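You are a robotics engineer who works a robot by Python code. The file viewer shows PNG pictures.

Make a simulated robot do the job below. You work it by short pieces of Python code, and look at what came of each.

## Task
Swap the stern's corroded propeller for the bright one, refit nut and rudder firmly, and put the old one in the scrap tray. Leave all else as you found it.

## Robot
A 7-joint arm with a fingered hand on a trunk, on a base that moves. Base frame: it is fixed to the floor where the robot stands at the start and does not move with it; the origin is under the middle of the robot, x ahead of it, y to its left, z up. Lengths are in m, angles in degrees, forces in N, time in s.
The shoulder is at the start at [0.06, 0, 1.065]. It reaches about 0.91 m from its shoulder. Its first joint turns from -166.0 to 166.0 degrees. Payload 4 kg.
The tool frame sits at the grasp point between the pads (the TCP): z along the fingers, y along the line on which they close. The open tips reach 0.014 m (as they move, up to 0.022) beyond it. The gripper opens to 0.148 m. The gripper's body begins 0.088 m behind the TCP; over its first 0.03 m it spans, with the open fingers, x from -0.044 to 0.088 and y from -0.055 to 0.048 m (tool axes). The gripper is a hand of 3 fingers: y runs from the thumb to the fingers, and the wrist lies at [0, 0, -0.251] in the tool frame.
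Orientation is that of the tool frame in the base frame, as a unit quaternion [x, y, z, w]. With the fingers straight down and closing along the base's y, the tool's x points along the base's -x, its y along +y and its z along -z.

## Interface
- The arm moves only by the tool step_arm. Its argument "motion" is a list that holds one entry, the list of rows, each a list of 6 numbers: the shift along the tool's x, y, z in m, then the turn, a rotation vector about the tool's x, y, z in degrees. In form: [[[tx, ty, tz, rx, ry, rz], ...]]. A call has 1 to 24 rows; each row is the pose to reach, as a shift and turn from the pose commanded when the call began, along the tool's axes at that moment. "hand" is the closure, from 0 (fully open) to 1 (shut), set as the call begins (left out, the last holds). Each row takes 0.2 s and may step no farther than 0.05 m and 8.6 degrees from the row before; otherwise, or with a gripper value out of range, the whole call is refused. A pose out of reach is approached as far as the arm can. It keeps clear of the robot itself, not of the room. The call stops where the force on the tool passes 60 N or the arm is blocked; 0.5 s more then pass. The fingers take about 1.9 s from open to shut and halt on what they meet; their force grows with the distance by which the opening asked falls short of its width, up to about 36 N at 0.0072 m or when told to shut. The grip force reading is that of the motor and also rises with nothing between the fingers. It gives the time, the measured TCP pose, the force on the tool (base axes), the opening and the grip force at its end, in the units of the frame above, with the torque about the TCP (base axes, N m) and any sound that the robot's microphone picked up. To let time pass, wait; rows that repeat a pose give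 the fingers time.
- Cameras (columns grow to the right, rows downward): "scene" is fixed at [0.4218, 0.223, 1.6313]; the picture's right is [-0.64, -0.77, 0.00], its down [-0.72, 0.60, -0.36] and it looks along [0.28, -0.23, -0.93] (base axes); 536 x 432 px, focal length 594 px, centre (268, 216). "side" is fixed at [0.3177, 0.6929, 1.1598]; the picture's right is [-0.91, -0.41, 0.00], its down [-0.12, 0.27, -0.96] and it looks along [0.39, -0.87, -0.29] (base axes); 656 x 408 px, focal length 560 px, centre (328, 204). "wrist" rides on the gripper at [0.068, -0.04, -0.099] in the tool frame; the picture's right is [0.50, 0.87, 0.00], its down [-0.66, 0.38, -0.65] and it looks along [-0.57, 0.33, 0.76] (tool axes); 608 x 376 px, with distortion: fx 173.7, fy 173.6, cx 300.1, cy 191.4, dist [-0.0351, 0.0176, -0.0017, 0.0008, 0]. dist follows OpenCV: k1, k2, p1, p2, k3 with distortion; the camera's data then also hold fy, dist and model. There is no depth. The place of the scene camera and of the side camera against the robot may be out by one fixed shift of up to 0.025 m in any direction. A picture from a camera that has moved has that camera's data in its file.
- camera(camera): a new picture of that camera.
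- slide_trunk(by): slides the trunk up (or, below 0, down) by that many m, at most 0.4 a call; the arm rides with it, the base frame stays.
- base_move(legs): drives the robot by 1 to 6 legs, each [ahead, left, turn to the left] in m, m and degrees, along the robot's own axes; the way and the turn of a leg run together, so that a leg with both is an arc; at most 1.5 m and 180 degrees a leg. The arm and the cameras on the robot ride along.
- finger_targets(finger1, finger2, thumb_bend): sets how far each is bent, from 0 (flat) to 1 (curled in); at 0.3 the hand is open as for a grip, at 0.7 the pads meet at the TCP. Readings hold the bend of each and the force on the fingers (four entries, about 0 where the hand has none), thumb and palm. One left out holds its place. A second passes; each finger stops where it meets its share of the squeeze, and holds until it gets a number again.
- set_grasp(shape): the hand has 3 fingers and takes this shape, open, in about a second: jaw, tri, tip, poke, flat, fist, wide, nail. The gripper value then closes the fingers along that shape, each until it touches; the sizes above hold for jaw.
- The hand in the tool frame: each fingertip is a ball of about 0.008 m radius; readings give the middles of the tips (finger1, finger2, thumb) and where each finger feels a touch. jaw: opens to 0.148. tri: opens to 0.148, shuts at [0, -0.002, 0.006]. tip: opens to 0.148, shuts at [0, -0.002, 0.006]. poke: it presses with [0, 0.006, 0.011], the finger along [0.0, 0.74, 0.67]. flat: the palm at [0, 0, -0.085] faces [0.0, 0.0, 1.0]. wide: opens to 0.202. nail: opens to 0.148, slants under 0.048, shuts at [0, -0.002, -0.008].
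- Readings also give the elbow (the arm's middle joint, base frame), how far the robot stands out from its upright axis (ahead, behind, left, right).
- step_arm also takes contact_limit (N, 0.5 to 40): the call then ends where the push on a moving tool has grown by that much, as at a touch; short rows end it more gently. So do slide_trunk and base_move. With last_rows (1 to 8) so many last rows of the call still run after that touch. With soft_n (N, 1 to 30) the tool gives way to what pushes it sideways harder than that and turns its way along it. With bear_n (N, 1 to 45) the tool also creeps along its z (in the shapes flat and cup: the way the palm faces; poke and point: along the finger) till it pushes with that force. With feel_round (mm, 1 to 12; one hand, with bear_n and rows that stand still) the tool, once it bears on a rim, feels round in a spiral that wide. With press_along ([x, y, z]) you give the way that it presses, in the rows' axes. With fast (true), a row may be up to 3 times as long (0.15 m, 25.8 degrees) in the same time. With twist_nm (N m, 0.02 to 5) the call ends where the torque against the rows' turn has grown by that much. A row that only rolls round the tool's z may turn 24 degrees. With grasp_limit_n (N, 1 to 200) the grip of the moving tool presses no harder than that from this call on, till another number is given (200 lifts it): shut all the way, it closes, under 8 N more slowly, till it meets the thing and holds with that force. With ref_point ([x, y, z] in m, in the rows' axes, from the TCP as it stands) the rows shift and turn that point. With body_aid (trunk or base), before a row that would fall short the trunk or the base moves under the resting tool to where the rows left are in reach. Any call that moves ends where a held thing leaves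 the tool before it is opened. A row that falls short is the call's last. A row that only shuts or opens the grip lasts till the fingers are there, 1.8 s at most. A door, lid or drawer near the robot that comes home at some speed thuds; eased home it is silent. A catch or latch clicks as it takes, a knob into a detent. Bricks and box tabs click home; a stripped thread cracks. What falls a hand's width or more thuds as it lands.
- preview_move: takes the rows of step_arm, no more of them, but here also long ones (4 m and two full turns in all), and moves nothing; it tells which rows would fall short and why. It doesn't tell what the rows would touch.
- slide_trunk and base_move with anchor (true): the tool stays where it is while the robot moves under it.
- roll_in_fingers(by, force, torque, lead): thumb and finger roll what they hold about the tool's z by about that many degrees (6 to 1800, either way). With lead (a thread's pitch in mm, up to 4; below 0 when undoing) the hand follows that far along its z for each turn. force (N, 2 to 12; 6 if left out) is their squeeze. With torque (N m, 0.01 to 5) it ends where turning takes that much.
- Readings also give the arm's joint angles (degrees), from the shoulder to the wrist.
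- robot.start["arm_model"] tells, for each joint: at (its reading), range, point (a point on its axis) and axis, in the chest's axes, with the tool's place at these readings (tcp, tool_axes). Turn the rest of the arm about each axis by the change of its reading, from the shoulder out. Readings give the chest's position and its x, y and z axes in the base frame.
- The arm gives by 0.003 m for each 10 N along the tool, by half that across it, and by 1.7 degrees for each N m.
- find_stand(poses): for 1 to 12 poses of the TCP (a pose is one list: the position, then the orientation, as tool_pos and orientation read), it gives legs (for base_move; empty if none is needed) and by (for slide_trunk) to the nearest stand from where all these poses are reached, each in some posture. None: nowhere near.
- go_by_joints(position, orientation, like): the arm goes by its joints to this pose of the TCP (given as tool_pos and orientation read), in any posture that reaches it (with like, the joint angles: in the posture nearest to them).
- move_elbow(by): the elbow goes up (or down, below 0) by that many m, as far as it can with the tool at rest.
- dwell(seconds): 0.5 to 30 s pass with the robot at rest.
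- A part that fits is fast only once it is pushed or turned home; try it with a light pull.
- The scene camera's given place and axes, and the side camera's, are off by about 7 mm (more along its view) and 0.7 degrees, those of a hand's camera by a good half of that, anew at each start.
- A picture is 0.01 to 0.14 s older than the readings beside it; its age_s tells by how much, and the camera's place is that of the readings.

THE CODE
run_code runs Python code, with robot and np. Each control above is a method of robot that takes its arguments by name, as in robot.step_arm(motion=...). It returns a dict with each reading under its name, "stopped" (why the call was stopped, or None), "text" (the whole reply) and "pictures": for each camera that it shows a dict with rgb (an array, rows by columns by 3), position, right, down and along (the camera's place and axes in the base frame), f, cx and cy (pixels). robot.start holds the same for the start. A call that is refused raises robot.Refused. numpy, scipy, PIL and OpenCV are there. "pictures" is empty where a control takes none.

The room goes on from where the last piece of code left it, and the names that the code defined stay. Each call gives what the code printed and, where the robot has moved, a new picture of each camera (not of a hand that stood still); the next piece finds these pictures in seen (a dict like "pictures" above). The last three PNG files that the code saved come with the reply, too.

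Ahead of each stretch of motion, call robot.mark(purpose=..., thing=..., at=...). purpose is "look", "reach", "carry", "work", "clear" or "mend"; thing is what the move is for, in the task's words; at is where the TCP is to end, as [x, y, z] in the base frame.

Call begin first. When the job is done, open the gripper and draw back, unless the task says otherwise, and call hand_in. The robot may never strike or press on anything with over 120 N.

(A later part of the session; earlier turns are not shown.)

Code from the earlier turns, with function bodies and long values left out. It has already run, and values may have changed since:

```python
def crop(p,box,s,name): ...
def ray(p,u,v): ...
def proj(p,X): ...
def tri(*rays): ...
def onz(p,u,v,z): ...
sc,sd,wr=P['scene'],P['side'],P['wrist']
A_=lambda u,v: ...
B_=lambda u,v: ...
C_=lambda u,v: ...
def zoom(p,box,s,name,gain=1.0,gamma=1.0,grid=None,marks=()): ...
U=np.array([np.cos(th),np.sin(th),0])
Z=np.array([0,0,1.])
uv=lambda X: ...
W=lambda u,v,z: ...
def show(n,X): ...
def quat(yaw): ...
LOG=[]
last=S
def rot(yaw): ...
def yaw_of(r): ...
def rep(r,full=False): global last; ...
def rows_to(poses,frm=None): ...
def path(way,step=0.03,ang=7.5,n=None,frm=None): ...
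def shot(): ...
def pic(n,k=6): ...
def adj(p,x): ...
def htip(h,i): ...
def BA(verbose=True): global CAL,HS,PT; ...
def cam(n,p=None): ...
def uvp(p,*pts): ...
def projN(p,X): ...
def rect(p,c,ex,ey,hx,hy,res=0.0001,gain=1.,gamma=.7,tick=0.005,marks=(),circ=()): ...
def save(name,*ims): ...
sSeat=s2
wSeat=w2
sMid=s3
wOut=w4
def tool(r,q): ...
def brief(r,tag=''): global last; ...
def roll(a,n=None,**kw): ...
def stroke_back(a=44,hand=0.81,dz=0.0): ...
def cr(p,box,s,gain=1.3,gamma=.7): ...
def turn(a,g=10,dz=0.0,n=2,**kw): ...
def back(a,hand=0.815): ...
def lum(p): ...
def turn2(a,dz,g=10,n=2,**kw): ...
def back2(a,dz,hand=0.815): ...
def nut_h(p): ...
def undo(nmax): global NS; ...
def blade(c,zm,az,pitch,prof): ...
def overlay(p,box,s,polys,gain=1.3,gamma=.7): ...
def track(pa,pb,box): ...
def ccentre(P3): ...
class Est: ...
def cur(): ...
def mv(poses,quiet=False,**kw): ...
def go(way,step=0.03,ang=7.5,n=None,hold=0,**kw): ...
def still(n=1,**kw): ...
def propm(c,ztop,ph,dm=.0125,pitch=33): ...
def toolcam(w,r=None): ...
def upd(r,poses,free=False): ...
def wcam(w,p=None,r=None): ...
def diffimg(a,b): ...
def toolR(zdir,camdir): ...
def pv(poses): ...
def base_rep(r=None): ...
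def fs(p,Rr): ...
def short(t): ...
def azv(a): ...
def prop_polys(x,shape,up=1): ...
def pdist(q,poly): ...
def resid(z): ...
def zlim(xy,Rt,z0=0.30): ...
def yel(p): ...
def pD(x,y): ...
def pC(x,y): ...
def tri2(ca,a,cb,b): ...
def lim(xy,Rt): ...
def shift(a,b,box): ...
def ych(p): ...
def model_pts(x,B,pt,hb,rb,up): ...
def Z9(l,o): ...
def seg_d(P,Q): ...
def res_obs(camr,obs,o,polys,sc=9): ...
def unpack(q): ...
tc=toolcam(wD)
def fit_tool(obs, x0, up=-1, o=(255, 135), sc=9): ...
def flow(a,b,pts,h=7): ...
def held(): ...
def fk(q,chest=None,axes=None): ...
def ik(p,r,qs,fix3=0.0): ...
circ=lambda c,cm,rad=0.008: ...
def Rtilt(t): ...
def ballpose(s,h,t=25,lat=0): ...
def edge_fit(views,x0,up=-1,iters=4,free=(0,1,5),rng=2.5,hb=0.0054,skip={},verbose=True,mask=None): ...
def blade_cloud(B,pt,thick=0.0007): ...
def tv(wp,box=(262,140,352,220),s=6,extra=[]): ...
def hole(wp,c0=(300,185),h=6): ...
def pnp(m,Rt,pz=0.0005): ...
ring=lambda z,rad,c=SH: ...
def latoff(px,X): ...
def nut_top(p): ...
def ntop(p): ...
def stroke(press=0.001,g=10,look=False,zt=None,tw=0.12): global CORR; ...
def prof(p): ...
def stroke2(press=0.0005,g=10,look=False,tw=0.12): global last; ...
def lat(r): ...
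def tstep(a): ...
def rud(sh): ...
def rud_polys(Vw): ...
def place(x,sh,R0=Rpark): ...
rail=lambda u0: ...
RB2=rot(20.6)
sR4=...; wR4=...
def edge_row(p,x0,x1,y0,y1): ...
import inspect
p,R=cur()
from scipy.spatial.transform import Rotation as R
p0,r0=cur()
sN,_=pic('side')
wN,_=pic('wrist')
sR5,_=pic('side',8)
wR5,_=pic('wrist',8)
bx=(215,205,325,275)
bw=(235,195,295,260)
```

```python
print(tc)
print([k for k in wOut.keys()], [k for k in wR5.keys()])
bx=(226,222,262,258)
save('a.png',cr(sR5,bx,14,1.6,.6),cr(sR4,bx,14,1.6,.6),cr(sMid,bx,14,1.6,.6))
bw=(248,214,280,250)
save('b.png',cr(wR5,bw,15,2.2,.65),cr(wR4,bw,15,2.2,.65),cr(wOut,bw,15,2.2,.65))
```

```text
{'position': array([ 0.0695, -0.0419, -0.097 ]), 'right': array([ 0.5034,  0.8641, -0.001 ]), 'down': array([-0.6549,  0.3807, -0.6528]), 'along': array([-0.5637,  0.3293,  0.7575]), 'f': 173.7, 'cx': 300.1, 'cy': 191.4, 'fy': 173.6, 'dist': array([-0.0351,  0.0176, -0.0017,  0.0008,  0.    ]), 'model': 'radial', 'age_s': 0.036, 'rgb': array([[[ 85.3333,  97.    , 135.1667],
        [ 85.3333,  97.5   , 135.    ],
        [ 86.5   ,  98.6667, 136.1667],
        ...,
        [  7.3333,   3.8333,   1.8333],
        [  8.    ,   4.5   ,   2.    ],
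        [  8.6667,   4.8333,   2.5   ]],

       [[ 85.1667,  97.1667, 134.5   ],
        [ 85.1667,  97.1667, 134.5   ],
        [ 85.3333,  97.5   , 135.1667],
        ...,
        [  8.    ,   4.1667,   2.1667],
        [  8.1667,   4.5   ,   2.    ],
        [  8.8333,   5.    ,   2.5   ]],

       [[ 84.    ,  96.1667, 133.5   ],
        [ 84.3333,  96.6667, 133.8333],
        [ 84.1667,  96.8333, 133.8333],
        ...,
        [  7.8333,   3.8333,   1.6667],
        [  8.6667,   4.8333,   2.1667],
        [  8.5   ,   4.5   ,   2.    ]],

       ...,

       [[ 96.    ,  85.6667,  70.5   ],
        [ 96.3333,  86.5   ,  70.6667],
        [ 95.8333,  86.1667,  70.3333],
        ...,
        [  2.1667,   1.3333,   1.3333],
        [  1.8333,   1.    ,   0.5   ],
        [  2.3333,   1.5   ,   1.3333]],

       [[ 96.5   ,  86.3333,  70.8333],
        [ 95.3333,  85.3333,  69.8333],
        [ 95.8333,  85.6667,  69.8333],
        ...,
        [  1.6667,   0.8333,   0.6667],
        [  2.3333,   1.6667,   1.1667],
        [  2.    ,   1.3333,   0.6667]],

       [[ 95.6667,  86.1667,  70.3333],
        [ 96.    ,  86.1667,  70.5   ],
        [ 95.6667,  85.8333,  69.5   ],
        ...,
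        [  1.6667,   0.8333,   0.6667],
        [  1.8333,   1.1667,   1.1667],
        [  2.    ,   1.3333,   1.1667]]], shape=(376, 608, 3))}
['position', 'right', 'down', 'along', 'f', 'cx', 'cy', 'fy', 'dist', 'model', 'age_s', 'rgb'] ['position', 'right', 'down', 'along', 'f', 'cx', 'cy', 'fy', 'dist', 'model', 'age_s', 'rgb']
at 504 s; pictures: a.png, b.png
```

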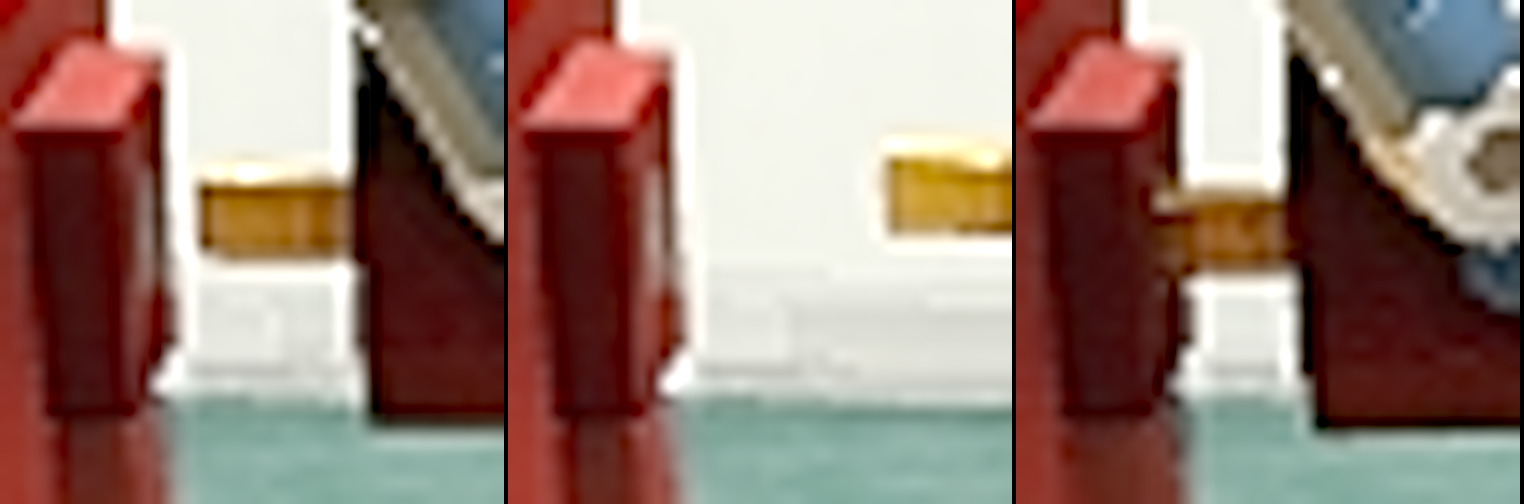

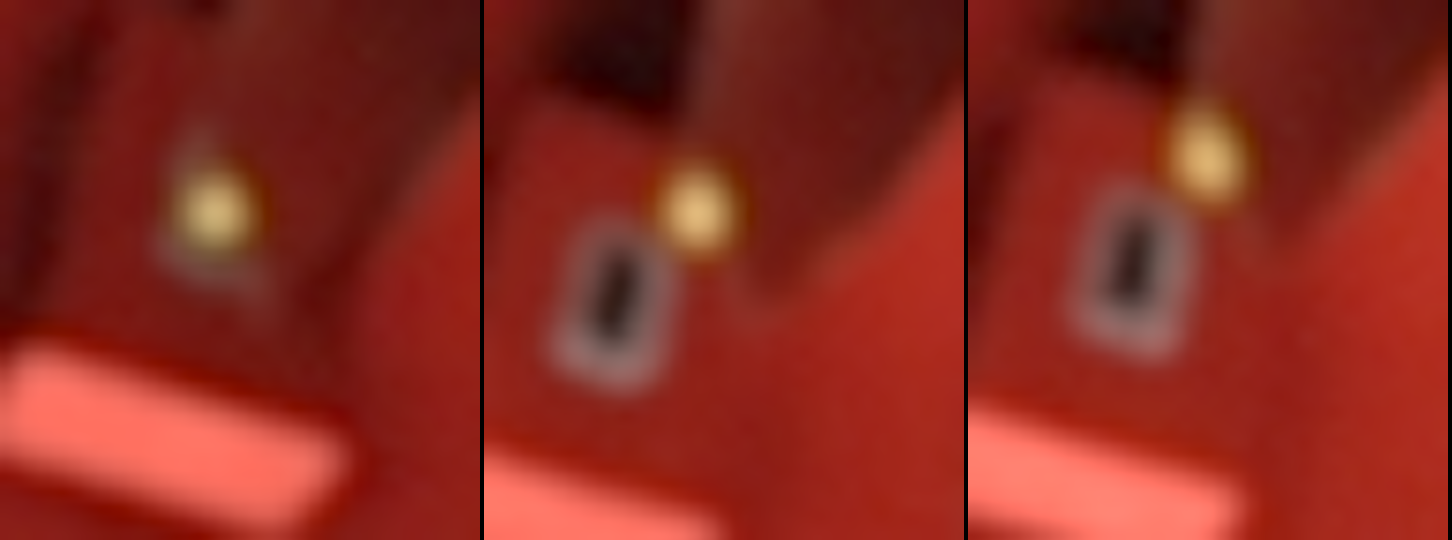

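```python
def blob(p,c,rad=3.2,ch=1):
    a=np.asarray(p['rgb'],float)[...,ch]; ys,xs=np.mgrid[:a.shape[0],:a.shape[1]]
    m=(xs-c[0])**2+(ys-c[1])**2<rad**2
    w=np.clip(a-0.5*(a[m].max()+np.percentile(a[m],10)),0,None)*m
    return np.array([(w*xs).sum(),(w*ys).sum()])/w.sum()
bO=blob(wOut,(263.5,224.3)); b4=blob(wR4,(261.8,227.7)); b5=blob(wR5,(261.8,227.7))
print(bO,b4,b5)
def onx(c,px,x):
    o,d=ray(c,*px); return o+d*(x-o[0])/d[0]
for x in(-0.052,-0.054,-0.056,-0.058):
    print(x,(onx(tc,bO,x)*1e3).round(1),(onx(tc,b5,x)*1e3).round(1))
# slot centre from two wrist views
def dark(p,c,rad=3.0):
    a=np.asarray(p['rgb'],float).sum(2); ys,xs=np.mgrid[:a.shape[0],:a.shape[1]]
    m=((xs-c[0])/1.8)**2+((ys-c[1])/3.6)**2<1
    w=np.clip(0.5*(a[m].max()+a[m].min())-a,0,None)*m
    return np.array([(w*xs).sum(),(w*ys).sum()])/w.sum()
sO=dark(wOut,(258.5,231.3)); s4=dark(wR4,(256.3,233.3)); print(sO,s4)
def onu(c,px,u):
    o,d=ray(c,*px); return uv(o+d*(u-uv(o)[0])/(d@U))
c4=wcam(wR4,W(0.6320,-0.1123,0.9061),RB2); cO=wcam(wOut,W(0.6346,-0.113,0.9087),RB2)
for u in (0.710,0.712,0.714): print(u,onu(c4,s4,u),onu(cO,sO,u))
c5=wcam(wR5)
for u in (0.704,0.706,0.708): print('tang',u,onu(c5,b5,u))
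# block top corners now vs R4
print(proj(c5,W(*onu(c4,s4,0.712))))
```

```text
[263.4867 224.1746] [261.7477 227.7922] [261.8556 227.7555]
-0.052 [-52.   -8.5  -0.1] [-52.   -9.3  -4.3]
-0.054 [-54.   -8.    1.5] [-54.   -8.8  -2.8]
-0.056 [-56.   -7.4   3.1] [-56.   -8.2  -1.3]
-0.058 [-58.   -6.8   4.7] [-58.   -7.7   0.2]
[258.5057 231.0937] [256.36   233.1527]
0.71 [ 0.71   -0.1191  0.899 ] [ 0.71   -0.1187  0.9004]
0.712 [ 0.712  -0.1186  0.8976] [ 0.712  -0.1182  0.8989]
0.714 [ 0.714  -0.1181  0.8962] [ 0.714  -0.1177  0.8975]
tang 0.704 [ 0.704  -0.1206  0.9058]
tang 0.706 [ 0.706  -0.12    0.9042]
tang 0.708 [ 0.708  -0.1195  0.9027]
[262.0339 225.9622]
at 504 s; pictures: none, as the robot has not moved
```

```python
robot.mark(purpose='work',thing='rudder',at=list(map(float,W(0.670,-0.1113,0.9021))))
ps=[(W(u,-0.1113,0.9021),RB2) for u in (0.652,0.654,0.656,0.658,0.660,0.662,0.664,0.666,0.668,0.670)]
r=mv(ps,contact_limit=5)
sR6,_=pic('side',8); wR6,_=pic('wrist',8)
bx=(215,205,325,275)
save('a.png',cr(sR6,bx,7,1.5,.7),cr(sSeat,bx,7,1.5,.7))
bw=(235,195,295,260)
save('b.png',cr(wR6,bw,10,1.8,.65),cr(wSeat,bw,10,1.8,.65))
```

```text
t 506.7 uvz [ 0.6672 -0.111   0.9019] yaw 20.5 tilt [ 0.11 -0.02] F [-1.1  0.3 -0.8] M [0.001 0.032 0.01 ] w 0.0106 g 22.4 stop None
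    finger forces: [0.0, 0.0, 0.1, 0.0, 21.6, 0.0]
    fingertips: [[0.0052, 0.0054, 0.0044], [-0.0046, 0.0047, 0.0046], [-0.0002, -0.017, 0.0054]]
    touch: [-, -, [-0.0001, -0.0116, 0.0062]]
    joint angles: [4.7, 17.7, 30.5, 125.3, -13.9, 40.1, -76.1]
    joints allow a turn about the tool's z of: [320.0, -140.0]
    heard: snap
    est [ 0.6688 -0.1112  0.902 ] +- [0.52 0.52 0.52]
at 507 s; pictures: scene, wrist, side, a.png, b.png
```

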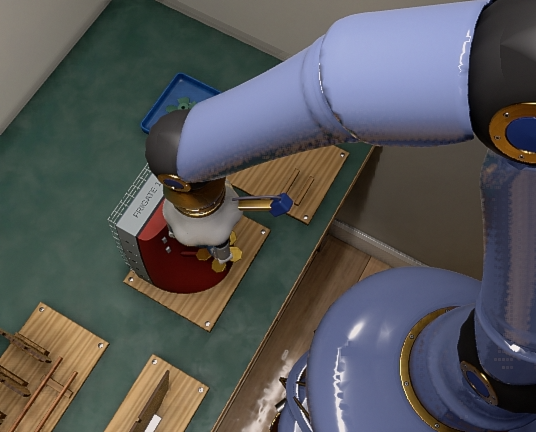

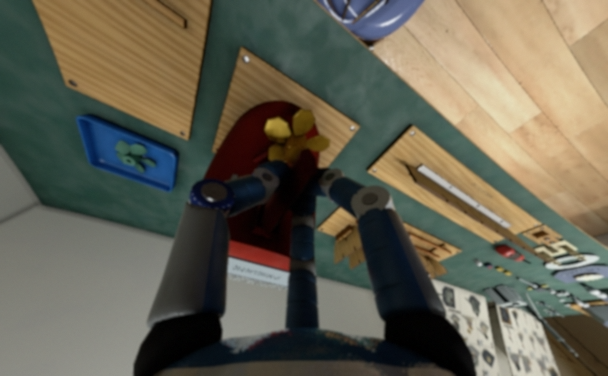

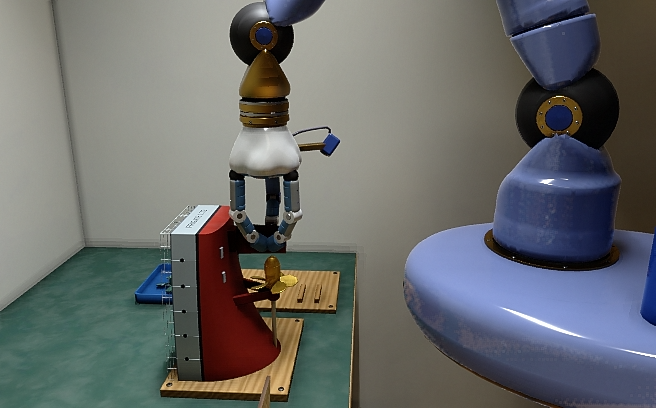

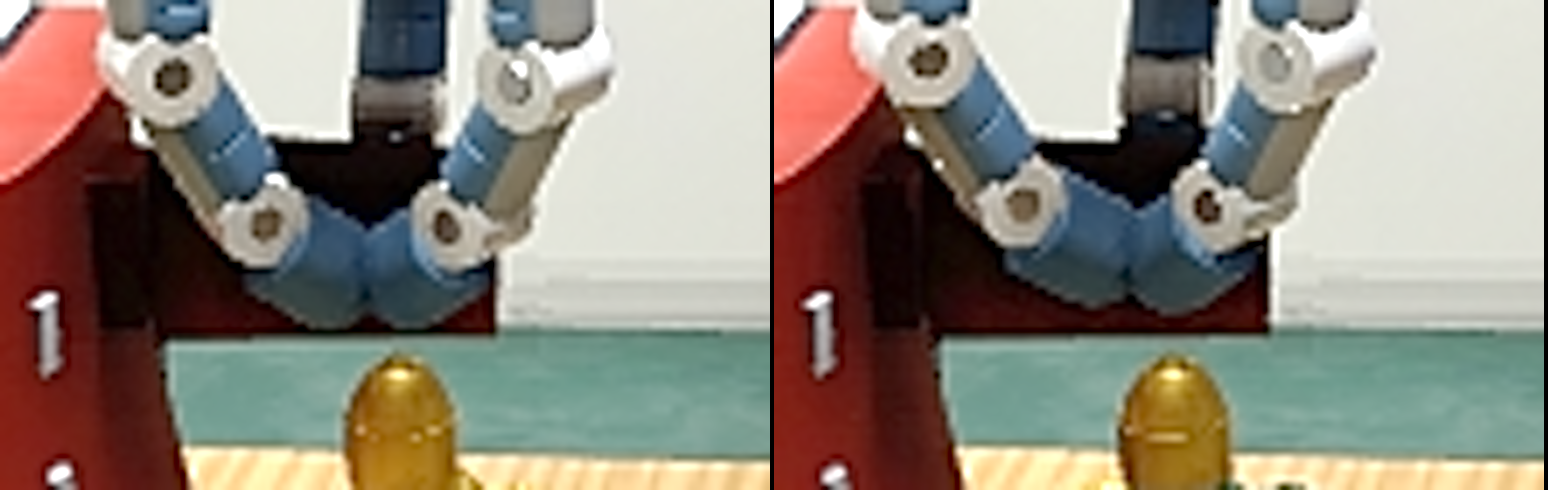

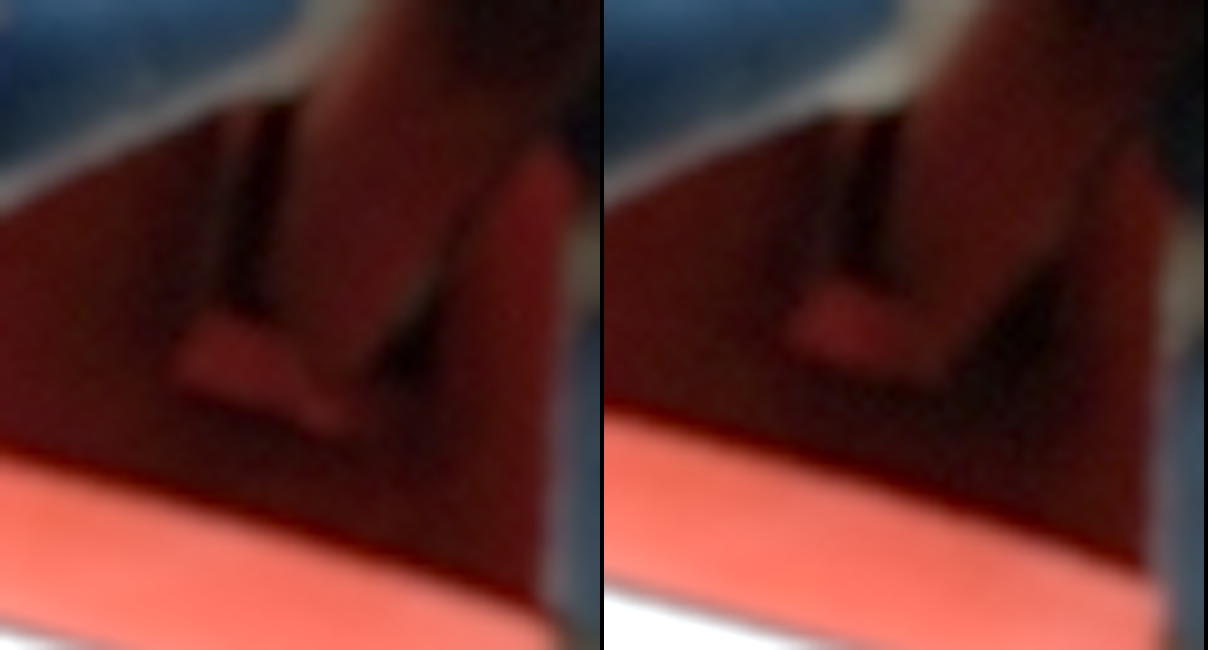

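```python
for i,r in enumerate(LOG):
    if 'heard' in r['text']:
        for j in (i-2,i-1,i):
            q=LOG[j]; print(j,q['time_s'],uv(np.array(q['tool_pos'])),uv(np.array(q['ft_force'])).round(1),q['stopped'],[l for l in q['text'].split('\n') if l.startswith('heard')])
        print()
def edge_col(p,x0,x1,y0,y1):
    a=np.asarray(p['rgb'],float)[y0:y1,x0:x1,1].mean(0); lo=a[:2].mean(); hi=a[-2:].mean()
    return x0+float(np.clip((hi-a)/(hi-lo),-0.3,1.3).sum())
for n,p in (('start',sd),('seat',sSeat),('now',sR6)): print(n,edge_col(p,281,292,247,251),edge_row(p,245,250,249,258),edge_row(p,280,285,250,258))
```

```text
3 8.2 [ 0.6691 -0.1113  0.9064] [-1.8  1.5  0.7] None []
4 8.7 [ 0.6685 -0.1114  0.906 ] [-1.4  0.8  0.3] None []
5 10.0 [ 0.6551 -0.1127  0.9066] [0.4 1.3 0.3] None ['heard: pop']

111 213.5 [ 0.7208 -0.3341  0.7537] [ 0.  -0.4  1.1] None []
112 214.9 [ 0.7211 -0.3335  0.7831] [-0.   1.1 -0.6] None []
113 219.0 [ 0.6649 -0.1185  0.8924] [ 0.   0.3 -0.5] stopped in row 17: the held thing left the tool; the commanded pose is now the measured one ['heard: thud, thud']

254 503.0 [ 0.632  -0.1125  0.906 ] [ 1.  -0.4 -0.2] None []
255 504.4 [ 0.6495 -0.1115  0.903 ] [ 0.2 -0.2 -0.2] None []
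256 506.7 [ 0.6672 -0.111   0.9019] [-1.1  0.3 -0.8] None ['heard: snap']

start 285.66029723991505 253.17839805825244 253.2609819121447
seat 285.6194643794854 253.2137848126628 253.01470588235293
now 286.04312029025954 253.41266506602642 253.21849008317338
at 507 s; pictures: none, as the robot has not moved
```

```python
robot.mark(purpose='work',thing='rudder',at=list(map(float,W(0.670,-0.1112,0.902))))
p0,_=cur()
ps=[(p0+U*d,RB2) for d in (0.0007,0.0014,0.0021,0.0028,0.0035)]
r=mv(ps,contact_limit=9)
sR7,_=pic('side',8)
for n,p in (('start',sd),('now',sR7)): print(n,edge_col(p,281,292,247,251),edge_row(p,245,250,249,258),edge_row(p,280,285,250,258))
bx=(215,205,325,275)
save('a.png',cr(sR7,bx,7,1.5,.7),cr(sd,bx,7,1.5,.7))
```

```text
t 507.9 uvz [ 0.67   -0.1119  0.9026] yaw 20.5 tilt [0. 0.] F [-10.2   1.3  -1.8] M [ 0.029  0.106 -0.09 ] w 0.0106 g 21.8 stop None
    finger forces: [0.0, 0.1, 0.1, 0.1, 21.5, 0.0]
    fingertips: [[0.0053, 0.0048, 0.0053], [-0.0046, 0.0047, 0.0046], [-0.0002, -0.017, 0.0054]]
    touch: [-, -, [0.0003, -0.0121, 0.005]]
    joint angles: [4.6, 18.1, 30.4, 124.8, -14.0, 40.4, -75.9]
    joints allow a turn about the tool's z of: [320.0, -140.0]
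    est [ 0.672  -0.1115  0.9024] +- [0.47 0.47 0.47]
start 285.66029723991505 253.17839805825244 253.2609819121447
now 285.7435265104809 253.44038490452564 253.2200647249191
at 508 s; pictures: scene, wrist, side, a.png
```

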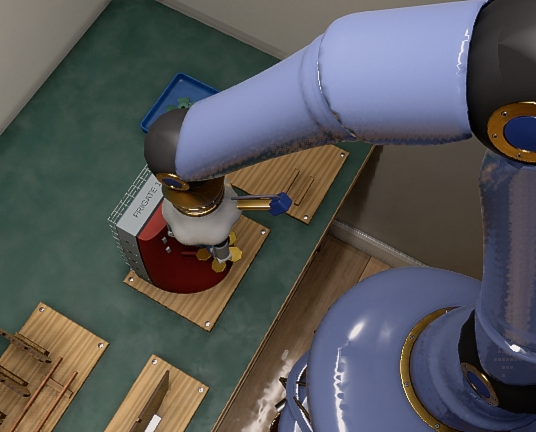

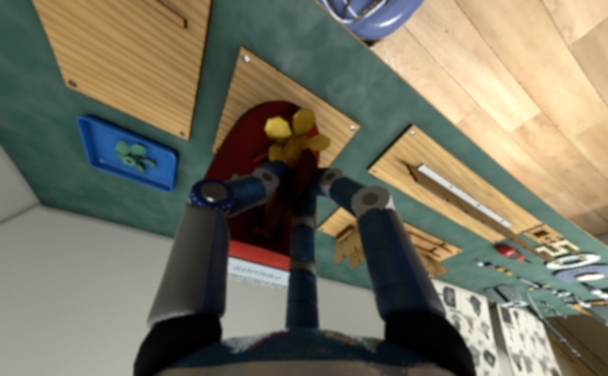

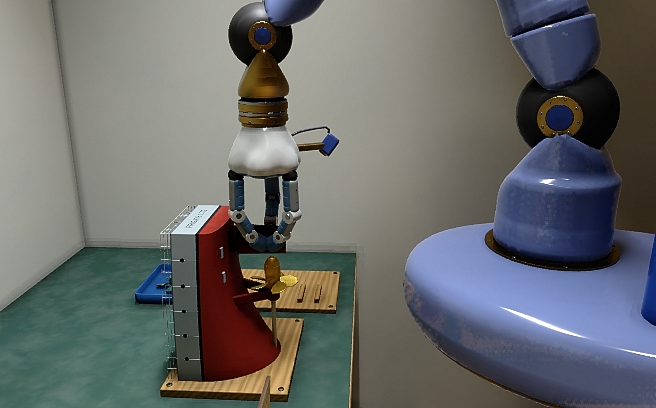

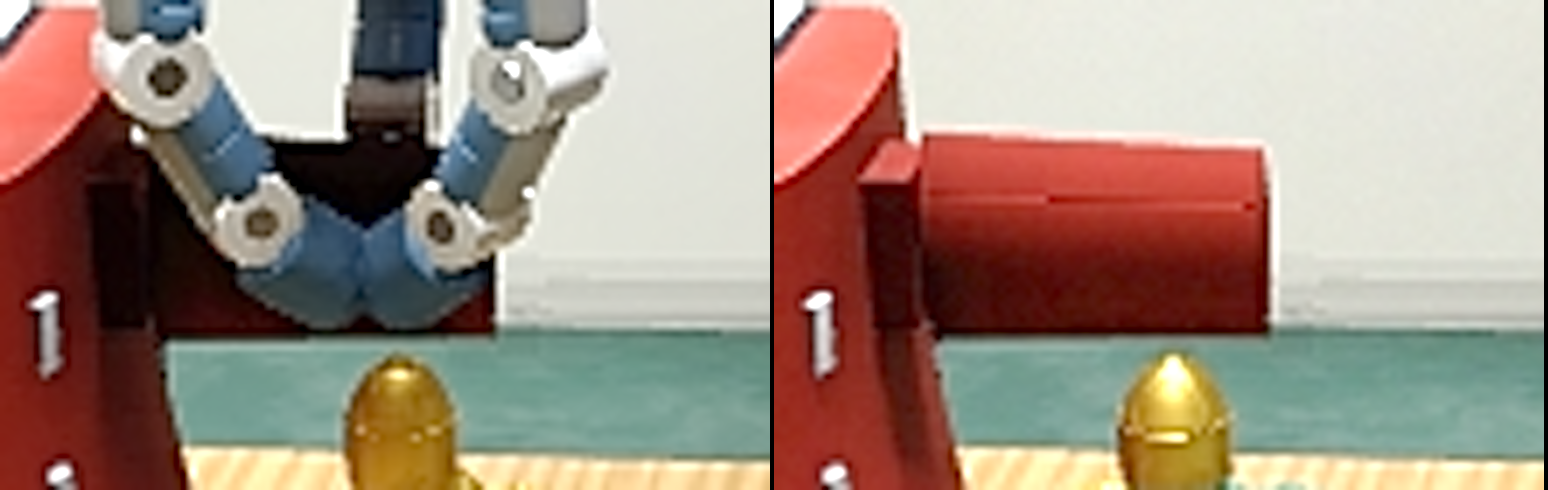

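```python
robot.mark(purpose='work',thing='rudder',at=list(map(float,W(0.668,-0.1115,0.9024))))
p0,r0=cur()
ps=[(p0-U*d,r0) for d in (0.002,0.0035,0.0043)]
r=mv(ps)
sR8,_=pic('side',8)
for n,p in (('start',sd),('now',sR8)): print(n,edge_col(p,281,292,247,251),edge_row(p,245,250,249,258),edge_row(p,280,285,250,258))
```

```text
t 508.7 uvz [ 0.6694 -0.1119  0.9026] yaw 20.4 tilt [0.13 0.09] F [-0.9  1.  -2.9] M [ 0.032 -0.001  0.   ] w 0.0107 g 21.9 stop None
    finger forces: [0.0, 0.1, 0.0, 0.1, 21.8, 0.0]
    fingertips: [[0.0052, 0.0054, 0.0041], [-0.0046, 0.0047, 0.0046], [-0.0002, -0.017, 0.0054]]
    touch: [-, -, [-0.0006, -0.0118, 0.006]]
    joint angles: [4.8, 17.7, 30.5, 125.3, -13.9, 40.0, -76.1]
    joints allow a turn about the tool's z of: [320.0, -140.0]
    est [ 0.6683 -0.1116  0.9027] +- [0.44 0.44 0.44]
start 285.66029723991505 253.17839805825244 253.2609819121447
now 285.7636664826063 253.4456325301205 253.22204318401546
at 509 s; pictures: scene, wrist, side
```

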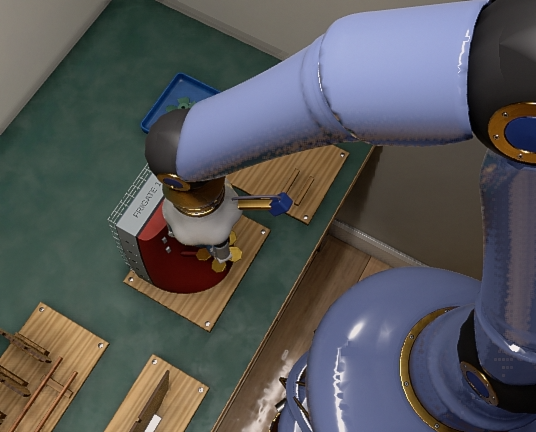

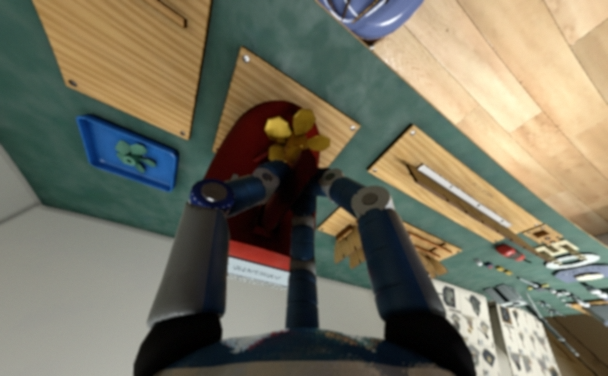

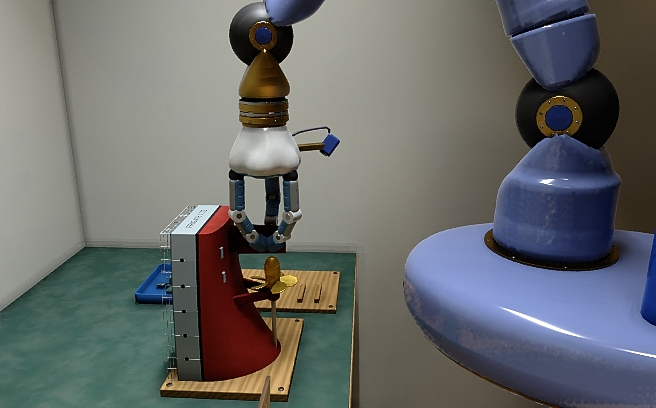

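```python
p0,r0=cur()
ps=[(p0-U*d-Z*0.0003,r0) for d in (0.0007,0.0013)]
r=mv(ps)
sR9,_=pic('side',8)
for n,p in (('start',sd),('now',sR9)): print(n,edge_col(p,281,292,247,251),edge_row(p,245,250,249,258),edge_row(p,280,285,250,258))
for j in range(0,4):
    q=LOG[j]; print(j,q['time_s'],uv(np.array(q['tool_pos'])),q['gripper_width'],q['bend'],q['fingertips'])
```

```text
t 509.4 uvz [ 0.6684 -0.1124  0.9027] yaw 20.5 tilt [ 0.23 -0.04] F [ 1.8  1.4 -0.2] M [0.044 0.005 0.02 ] w 0.0107 g 21.9 stop None
    finger forces: [0.1, 0.0, 0.0, 0.0, 21.6, 0.1]
    fingertips: [[0.0052, 0.0054, 0.0041], [-0.0046, 0.0047, 0.0046], [-0.0002, -0.017, 0.0054]]
    touch: [-, -, [0.0002, -0.0124, 0.0054]]
    joint angles: [4.8, 17.6, 30.5, 125.5, -13.9, 39.8, -76.1]
    joints allow a turn about the tool's z of: [320.0, -140.0]
    est [ 0.6674 -0.1118  0.9025] +- [0.42 0.42 0.42]
start 285.66029723991505 253.17839805825244 253.2609819121447
now 285.7495110366024 253.4575990359994 253.30850732315363
0 2.5 [ 0.6344 -0.2066  1.0644] 0.1479 [0.3, 0.3, 0.3] [[0.0706, 0.0411, 0.006], [-0.0711, 0.0404, 0.0056], [0.0, -0.0819, 0.0059]]
1 4.5 [ 0.6659 -0.113   0.9547] 0.0418 [0.6, 0.6, 0.57] [[0.0218, 0.0136, 0.0061], [-0.0216, 0.0122, 0.0063], [0.0005, -0.0333, 0.0062]]
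2 6.9 [ 0.6694 -0.1119  0.9062] 0.0327 [0.61, 0.61, 0.61] [[0.0203, 0.0115, 0.0066], [-0.0208, 0.0118, 0.0064], [0.0005, -0.024, 0.0059]]
3 8.2 [ 0.6691 -0.1113  0.9064] 0.0133 [0.68, 0.66, 0.64] [[0.0089, 0.0055, 0.0079], [-0.0114, 0.0086, 0.0064], [0.0005, -0.021, 0.0058]]
at 509 s; pictures: scene, wrist, side
```

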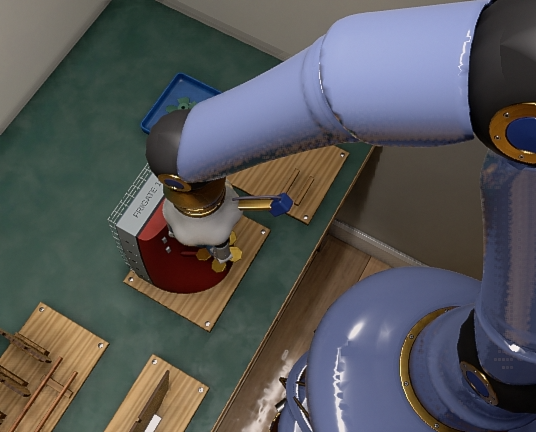

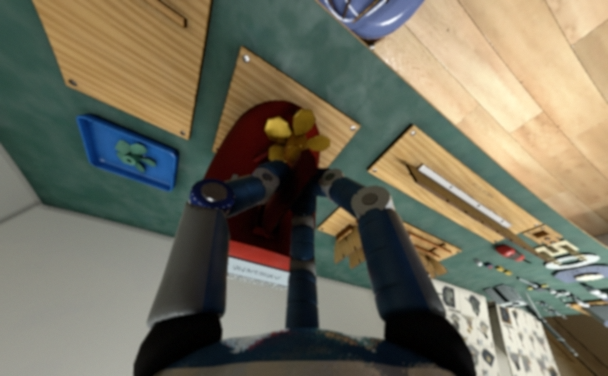

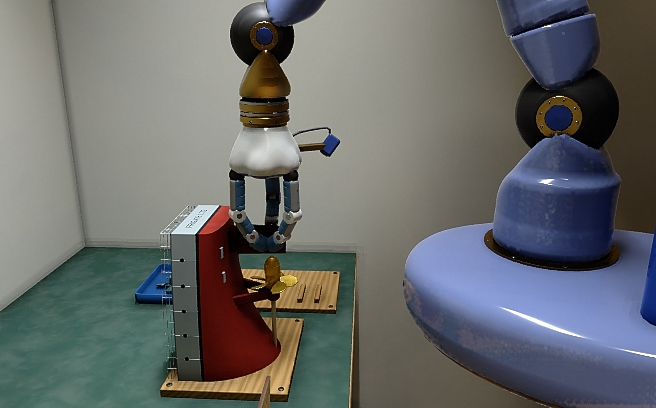

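```python
robot.mark(purpose='clear',thing='rudder',at=list(map(float,W(0.60,-0.112,1.02))))
p0,r0=cur()
r=mv([(p0+U*0.0005,r0)]*3,hand=0.80)
```

```text
t 511.1 uvz [ 0.6681 -0.1115  0.9016] yaw 20.5 tilt [ 0.23 -0.04] F [-0.2  0.4  0. ] M [-0.007 -0.019 -0.01 ] w 0.0305 g 0.0 stop None
    mean force: [-0.09, 0.09, -0.13]
    finger forces: [0.0, 0.0, 0.0, 0.0, 0.0, 0.1]
    fingertips: [[0.02, 0.0124, 0.0055], [-0.0204, 0.0118, 0.0051], [0.0, -0.0225, 0.0059]]
    joint angles: [4.8, 17.6, 30.5, 125.6, -13.9, 39.8, -76.1]
    joints allow a turn about the tool's z of: [320.0, -140.0]
    est [ 0.6679 -0.1117  0.9023] +- [0.4 0.4 0.4]
at 511 s; pictures: scene, wrist, side
```

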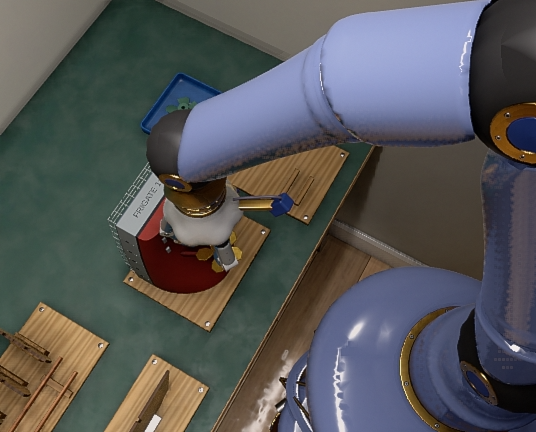

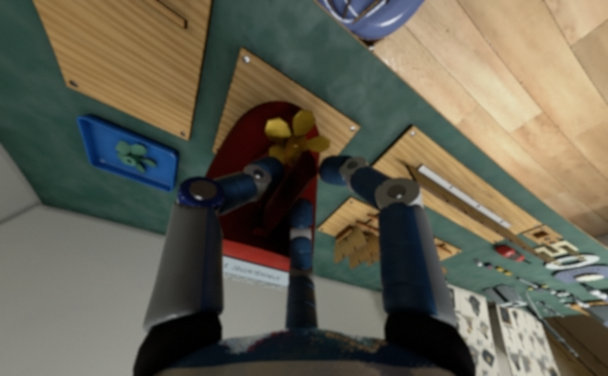

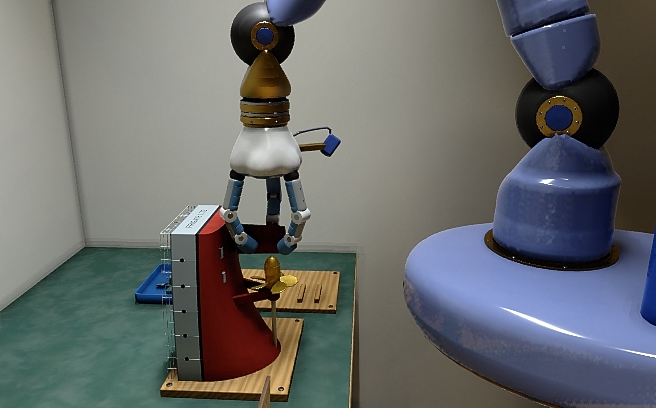

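```python
p0,r0=cur()
r=go([(W(0.6665,-0.1117,0.925),r0),(W(0.662,-0.1117,0.962),r0)],step=0.02)
if not r['stopped']:
    r=go([(W(0.648,-0.125,1.01),r0),(W(0.63,-0.17,1.06),r0)],step=0.018,hand=0.0)
sF,_=pic('side',10); wF,_=pic('wrist',8); cF,_=pic('scene',10)
for n,p in (('start',sd),('now',sF)): print(n,edge_col(p,281,292,247,251),edge_col(p,281,292,230,234),edge_row(p,245,250,249,258),edge_row(p,280,285,250,258))
bx=(205,200,320,320)
save('a.png',cr(sF,bx,6,1.3,.7),cr(sd,bx,6,1.3,.7))
save('b.png',cr(cF,(0,0,400,432),2,1.2,.75),cr(sc,(0,0,400,432),2,1.2,.75))
save('c.png',cr(wF,(0,0,608,376),2,1.2,.75))
```

```text
t 512.5 uvz [ 0.6613 -0.1115  0.9623] yaw 20.5 tilt [ 0.23 -0.04] F [0.1 0.3 0.2] M [-0.035 -0.008 -0.02 ] w 0.0304 g 0.1 stop None
    finger forces: [0.0, 0.0, 0.1, 0.0, 0.1, 0.1]
    fingertips: [[0.02, 0.0124, 0.0055], [-0.0204, 0.0118, 0.0051], [0.0, -0.0225, 0.0059]]
    joint angles: [8.3, 8.9, 33.1, 122.9, -6.4, 49.5, -82.7]
    joints allow a turn about the tool's z of: [260.0, -150.0]
    est [ 0.6616 -0.1116  0.9622] +- [0.6 0.6 0.6]
t 514.6 uvz [ 0.6301 -0.1683  1.0596] yaw 20.6 tilt [ 0.07 -0.25] F [-0.4  0.4 -0.1] M [-0.008  0.035  0.   ] w 0.147 g 0.1 stop None
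    finger forces: [0.1, 0.1, 0.0, 0.0, 0.0, 0.0]
    fingertips: [[0.0721, 0.0411, 0.0065], [-0.0704, 0.0422, 0.0059], [-0.0001, -0.0819, 0.0052]]
    joint angles: [15.6, -4.6, 26.5, 117.2, 2.0, 66.8, -101.3]
    joints allow a turn about the tool's z of: [340.0, -70.0]
    est [ 0.6301 -0.1687  1.0597] +- [0.69 0.69 0.69]
start 285.66029723991505 285.6418554476807 253.17839805825244 253.2609819121447
now 285.6420375740764 285.6870062965083 253.48249694002448 253.35683760683762
at 515 s; pictures: scene, wrist, side, a.png, b.png, c.png
```

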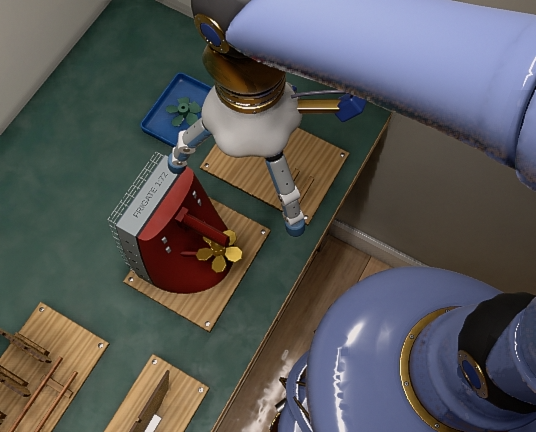

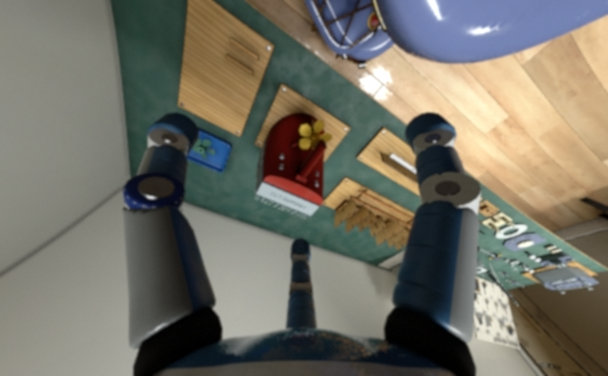

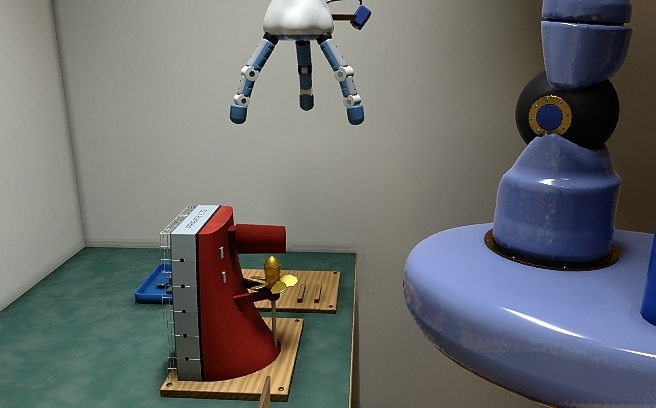

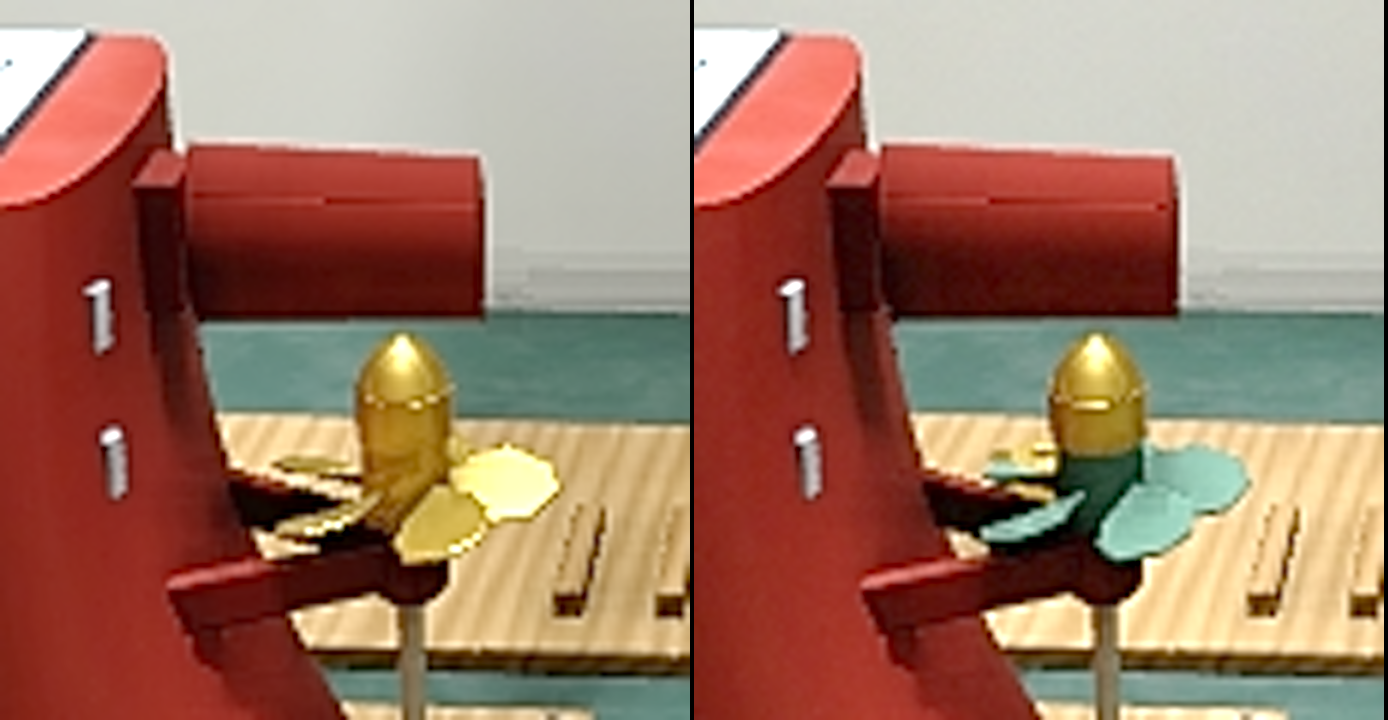

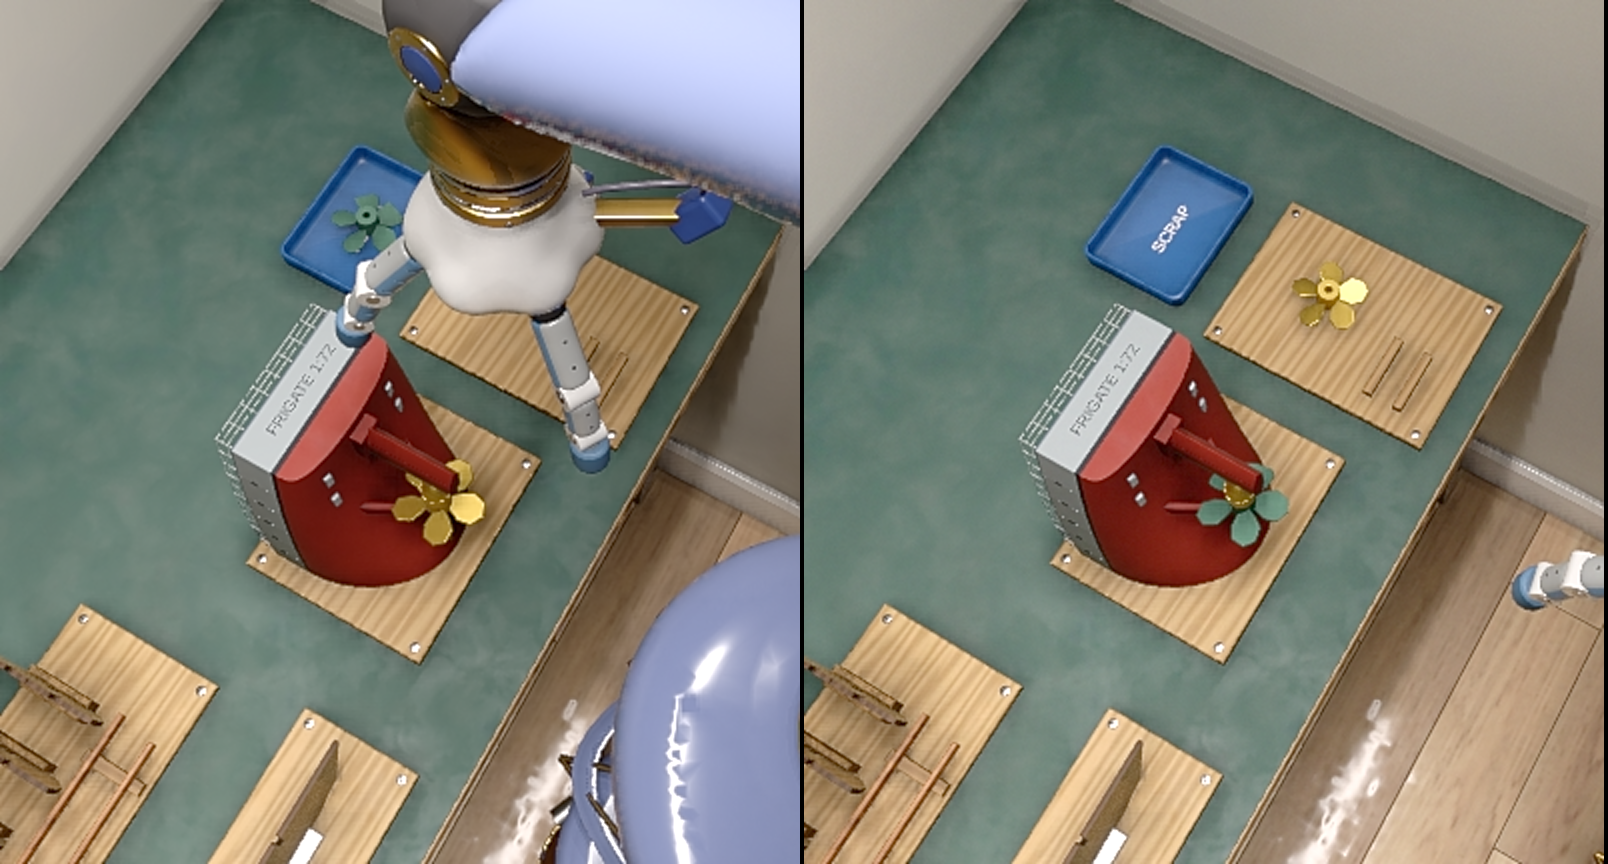

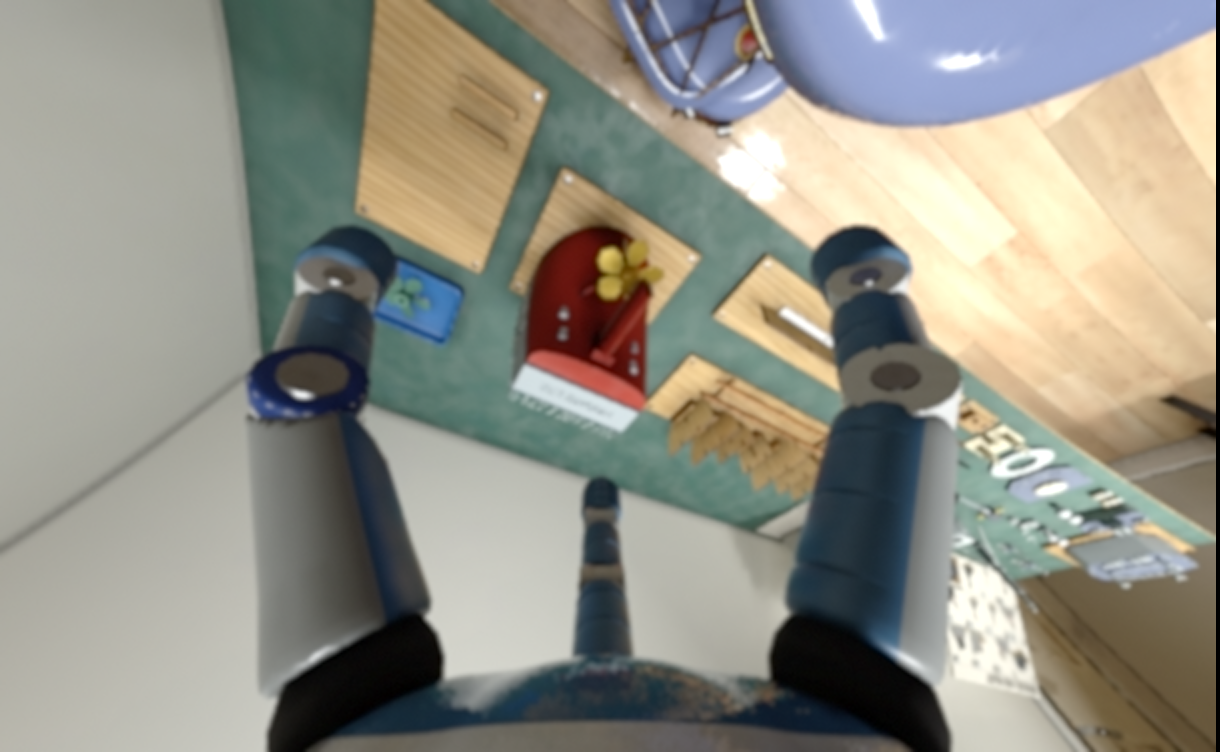

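Request:
hand_in()

```text
Handed in.
```

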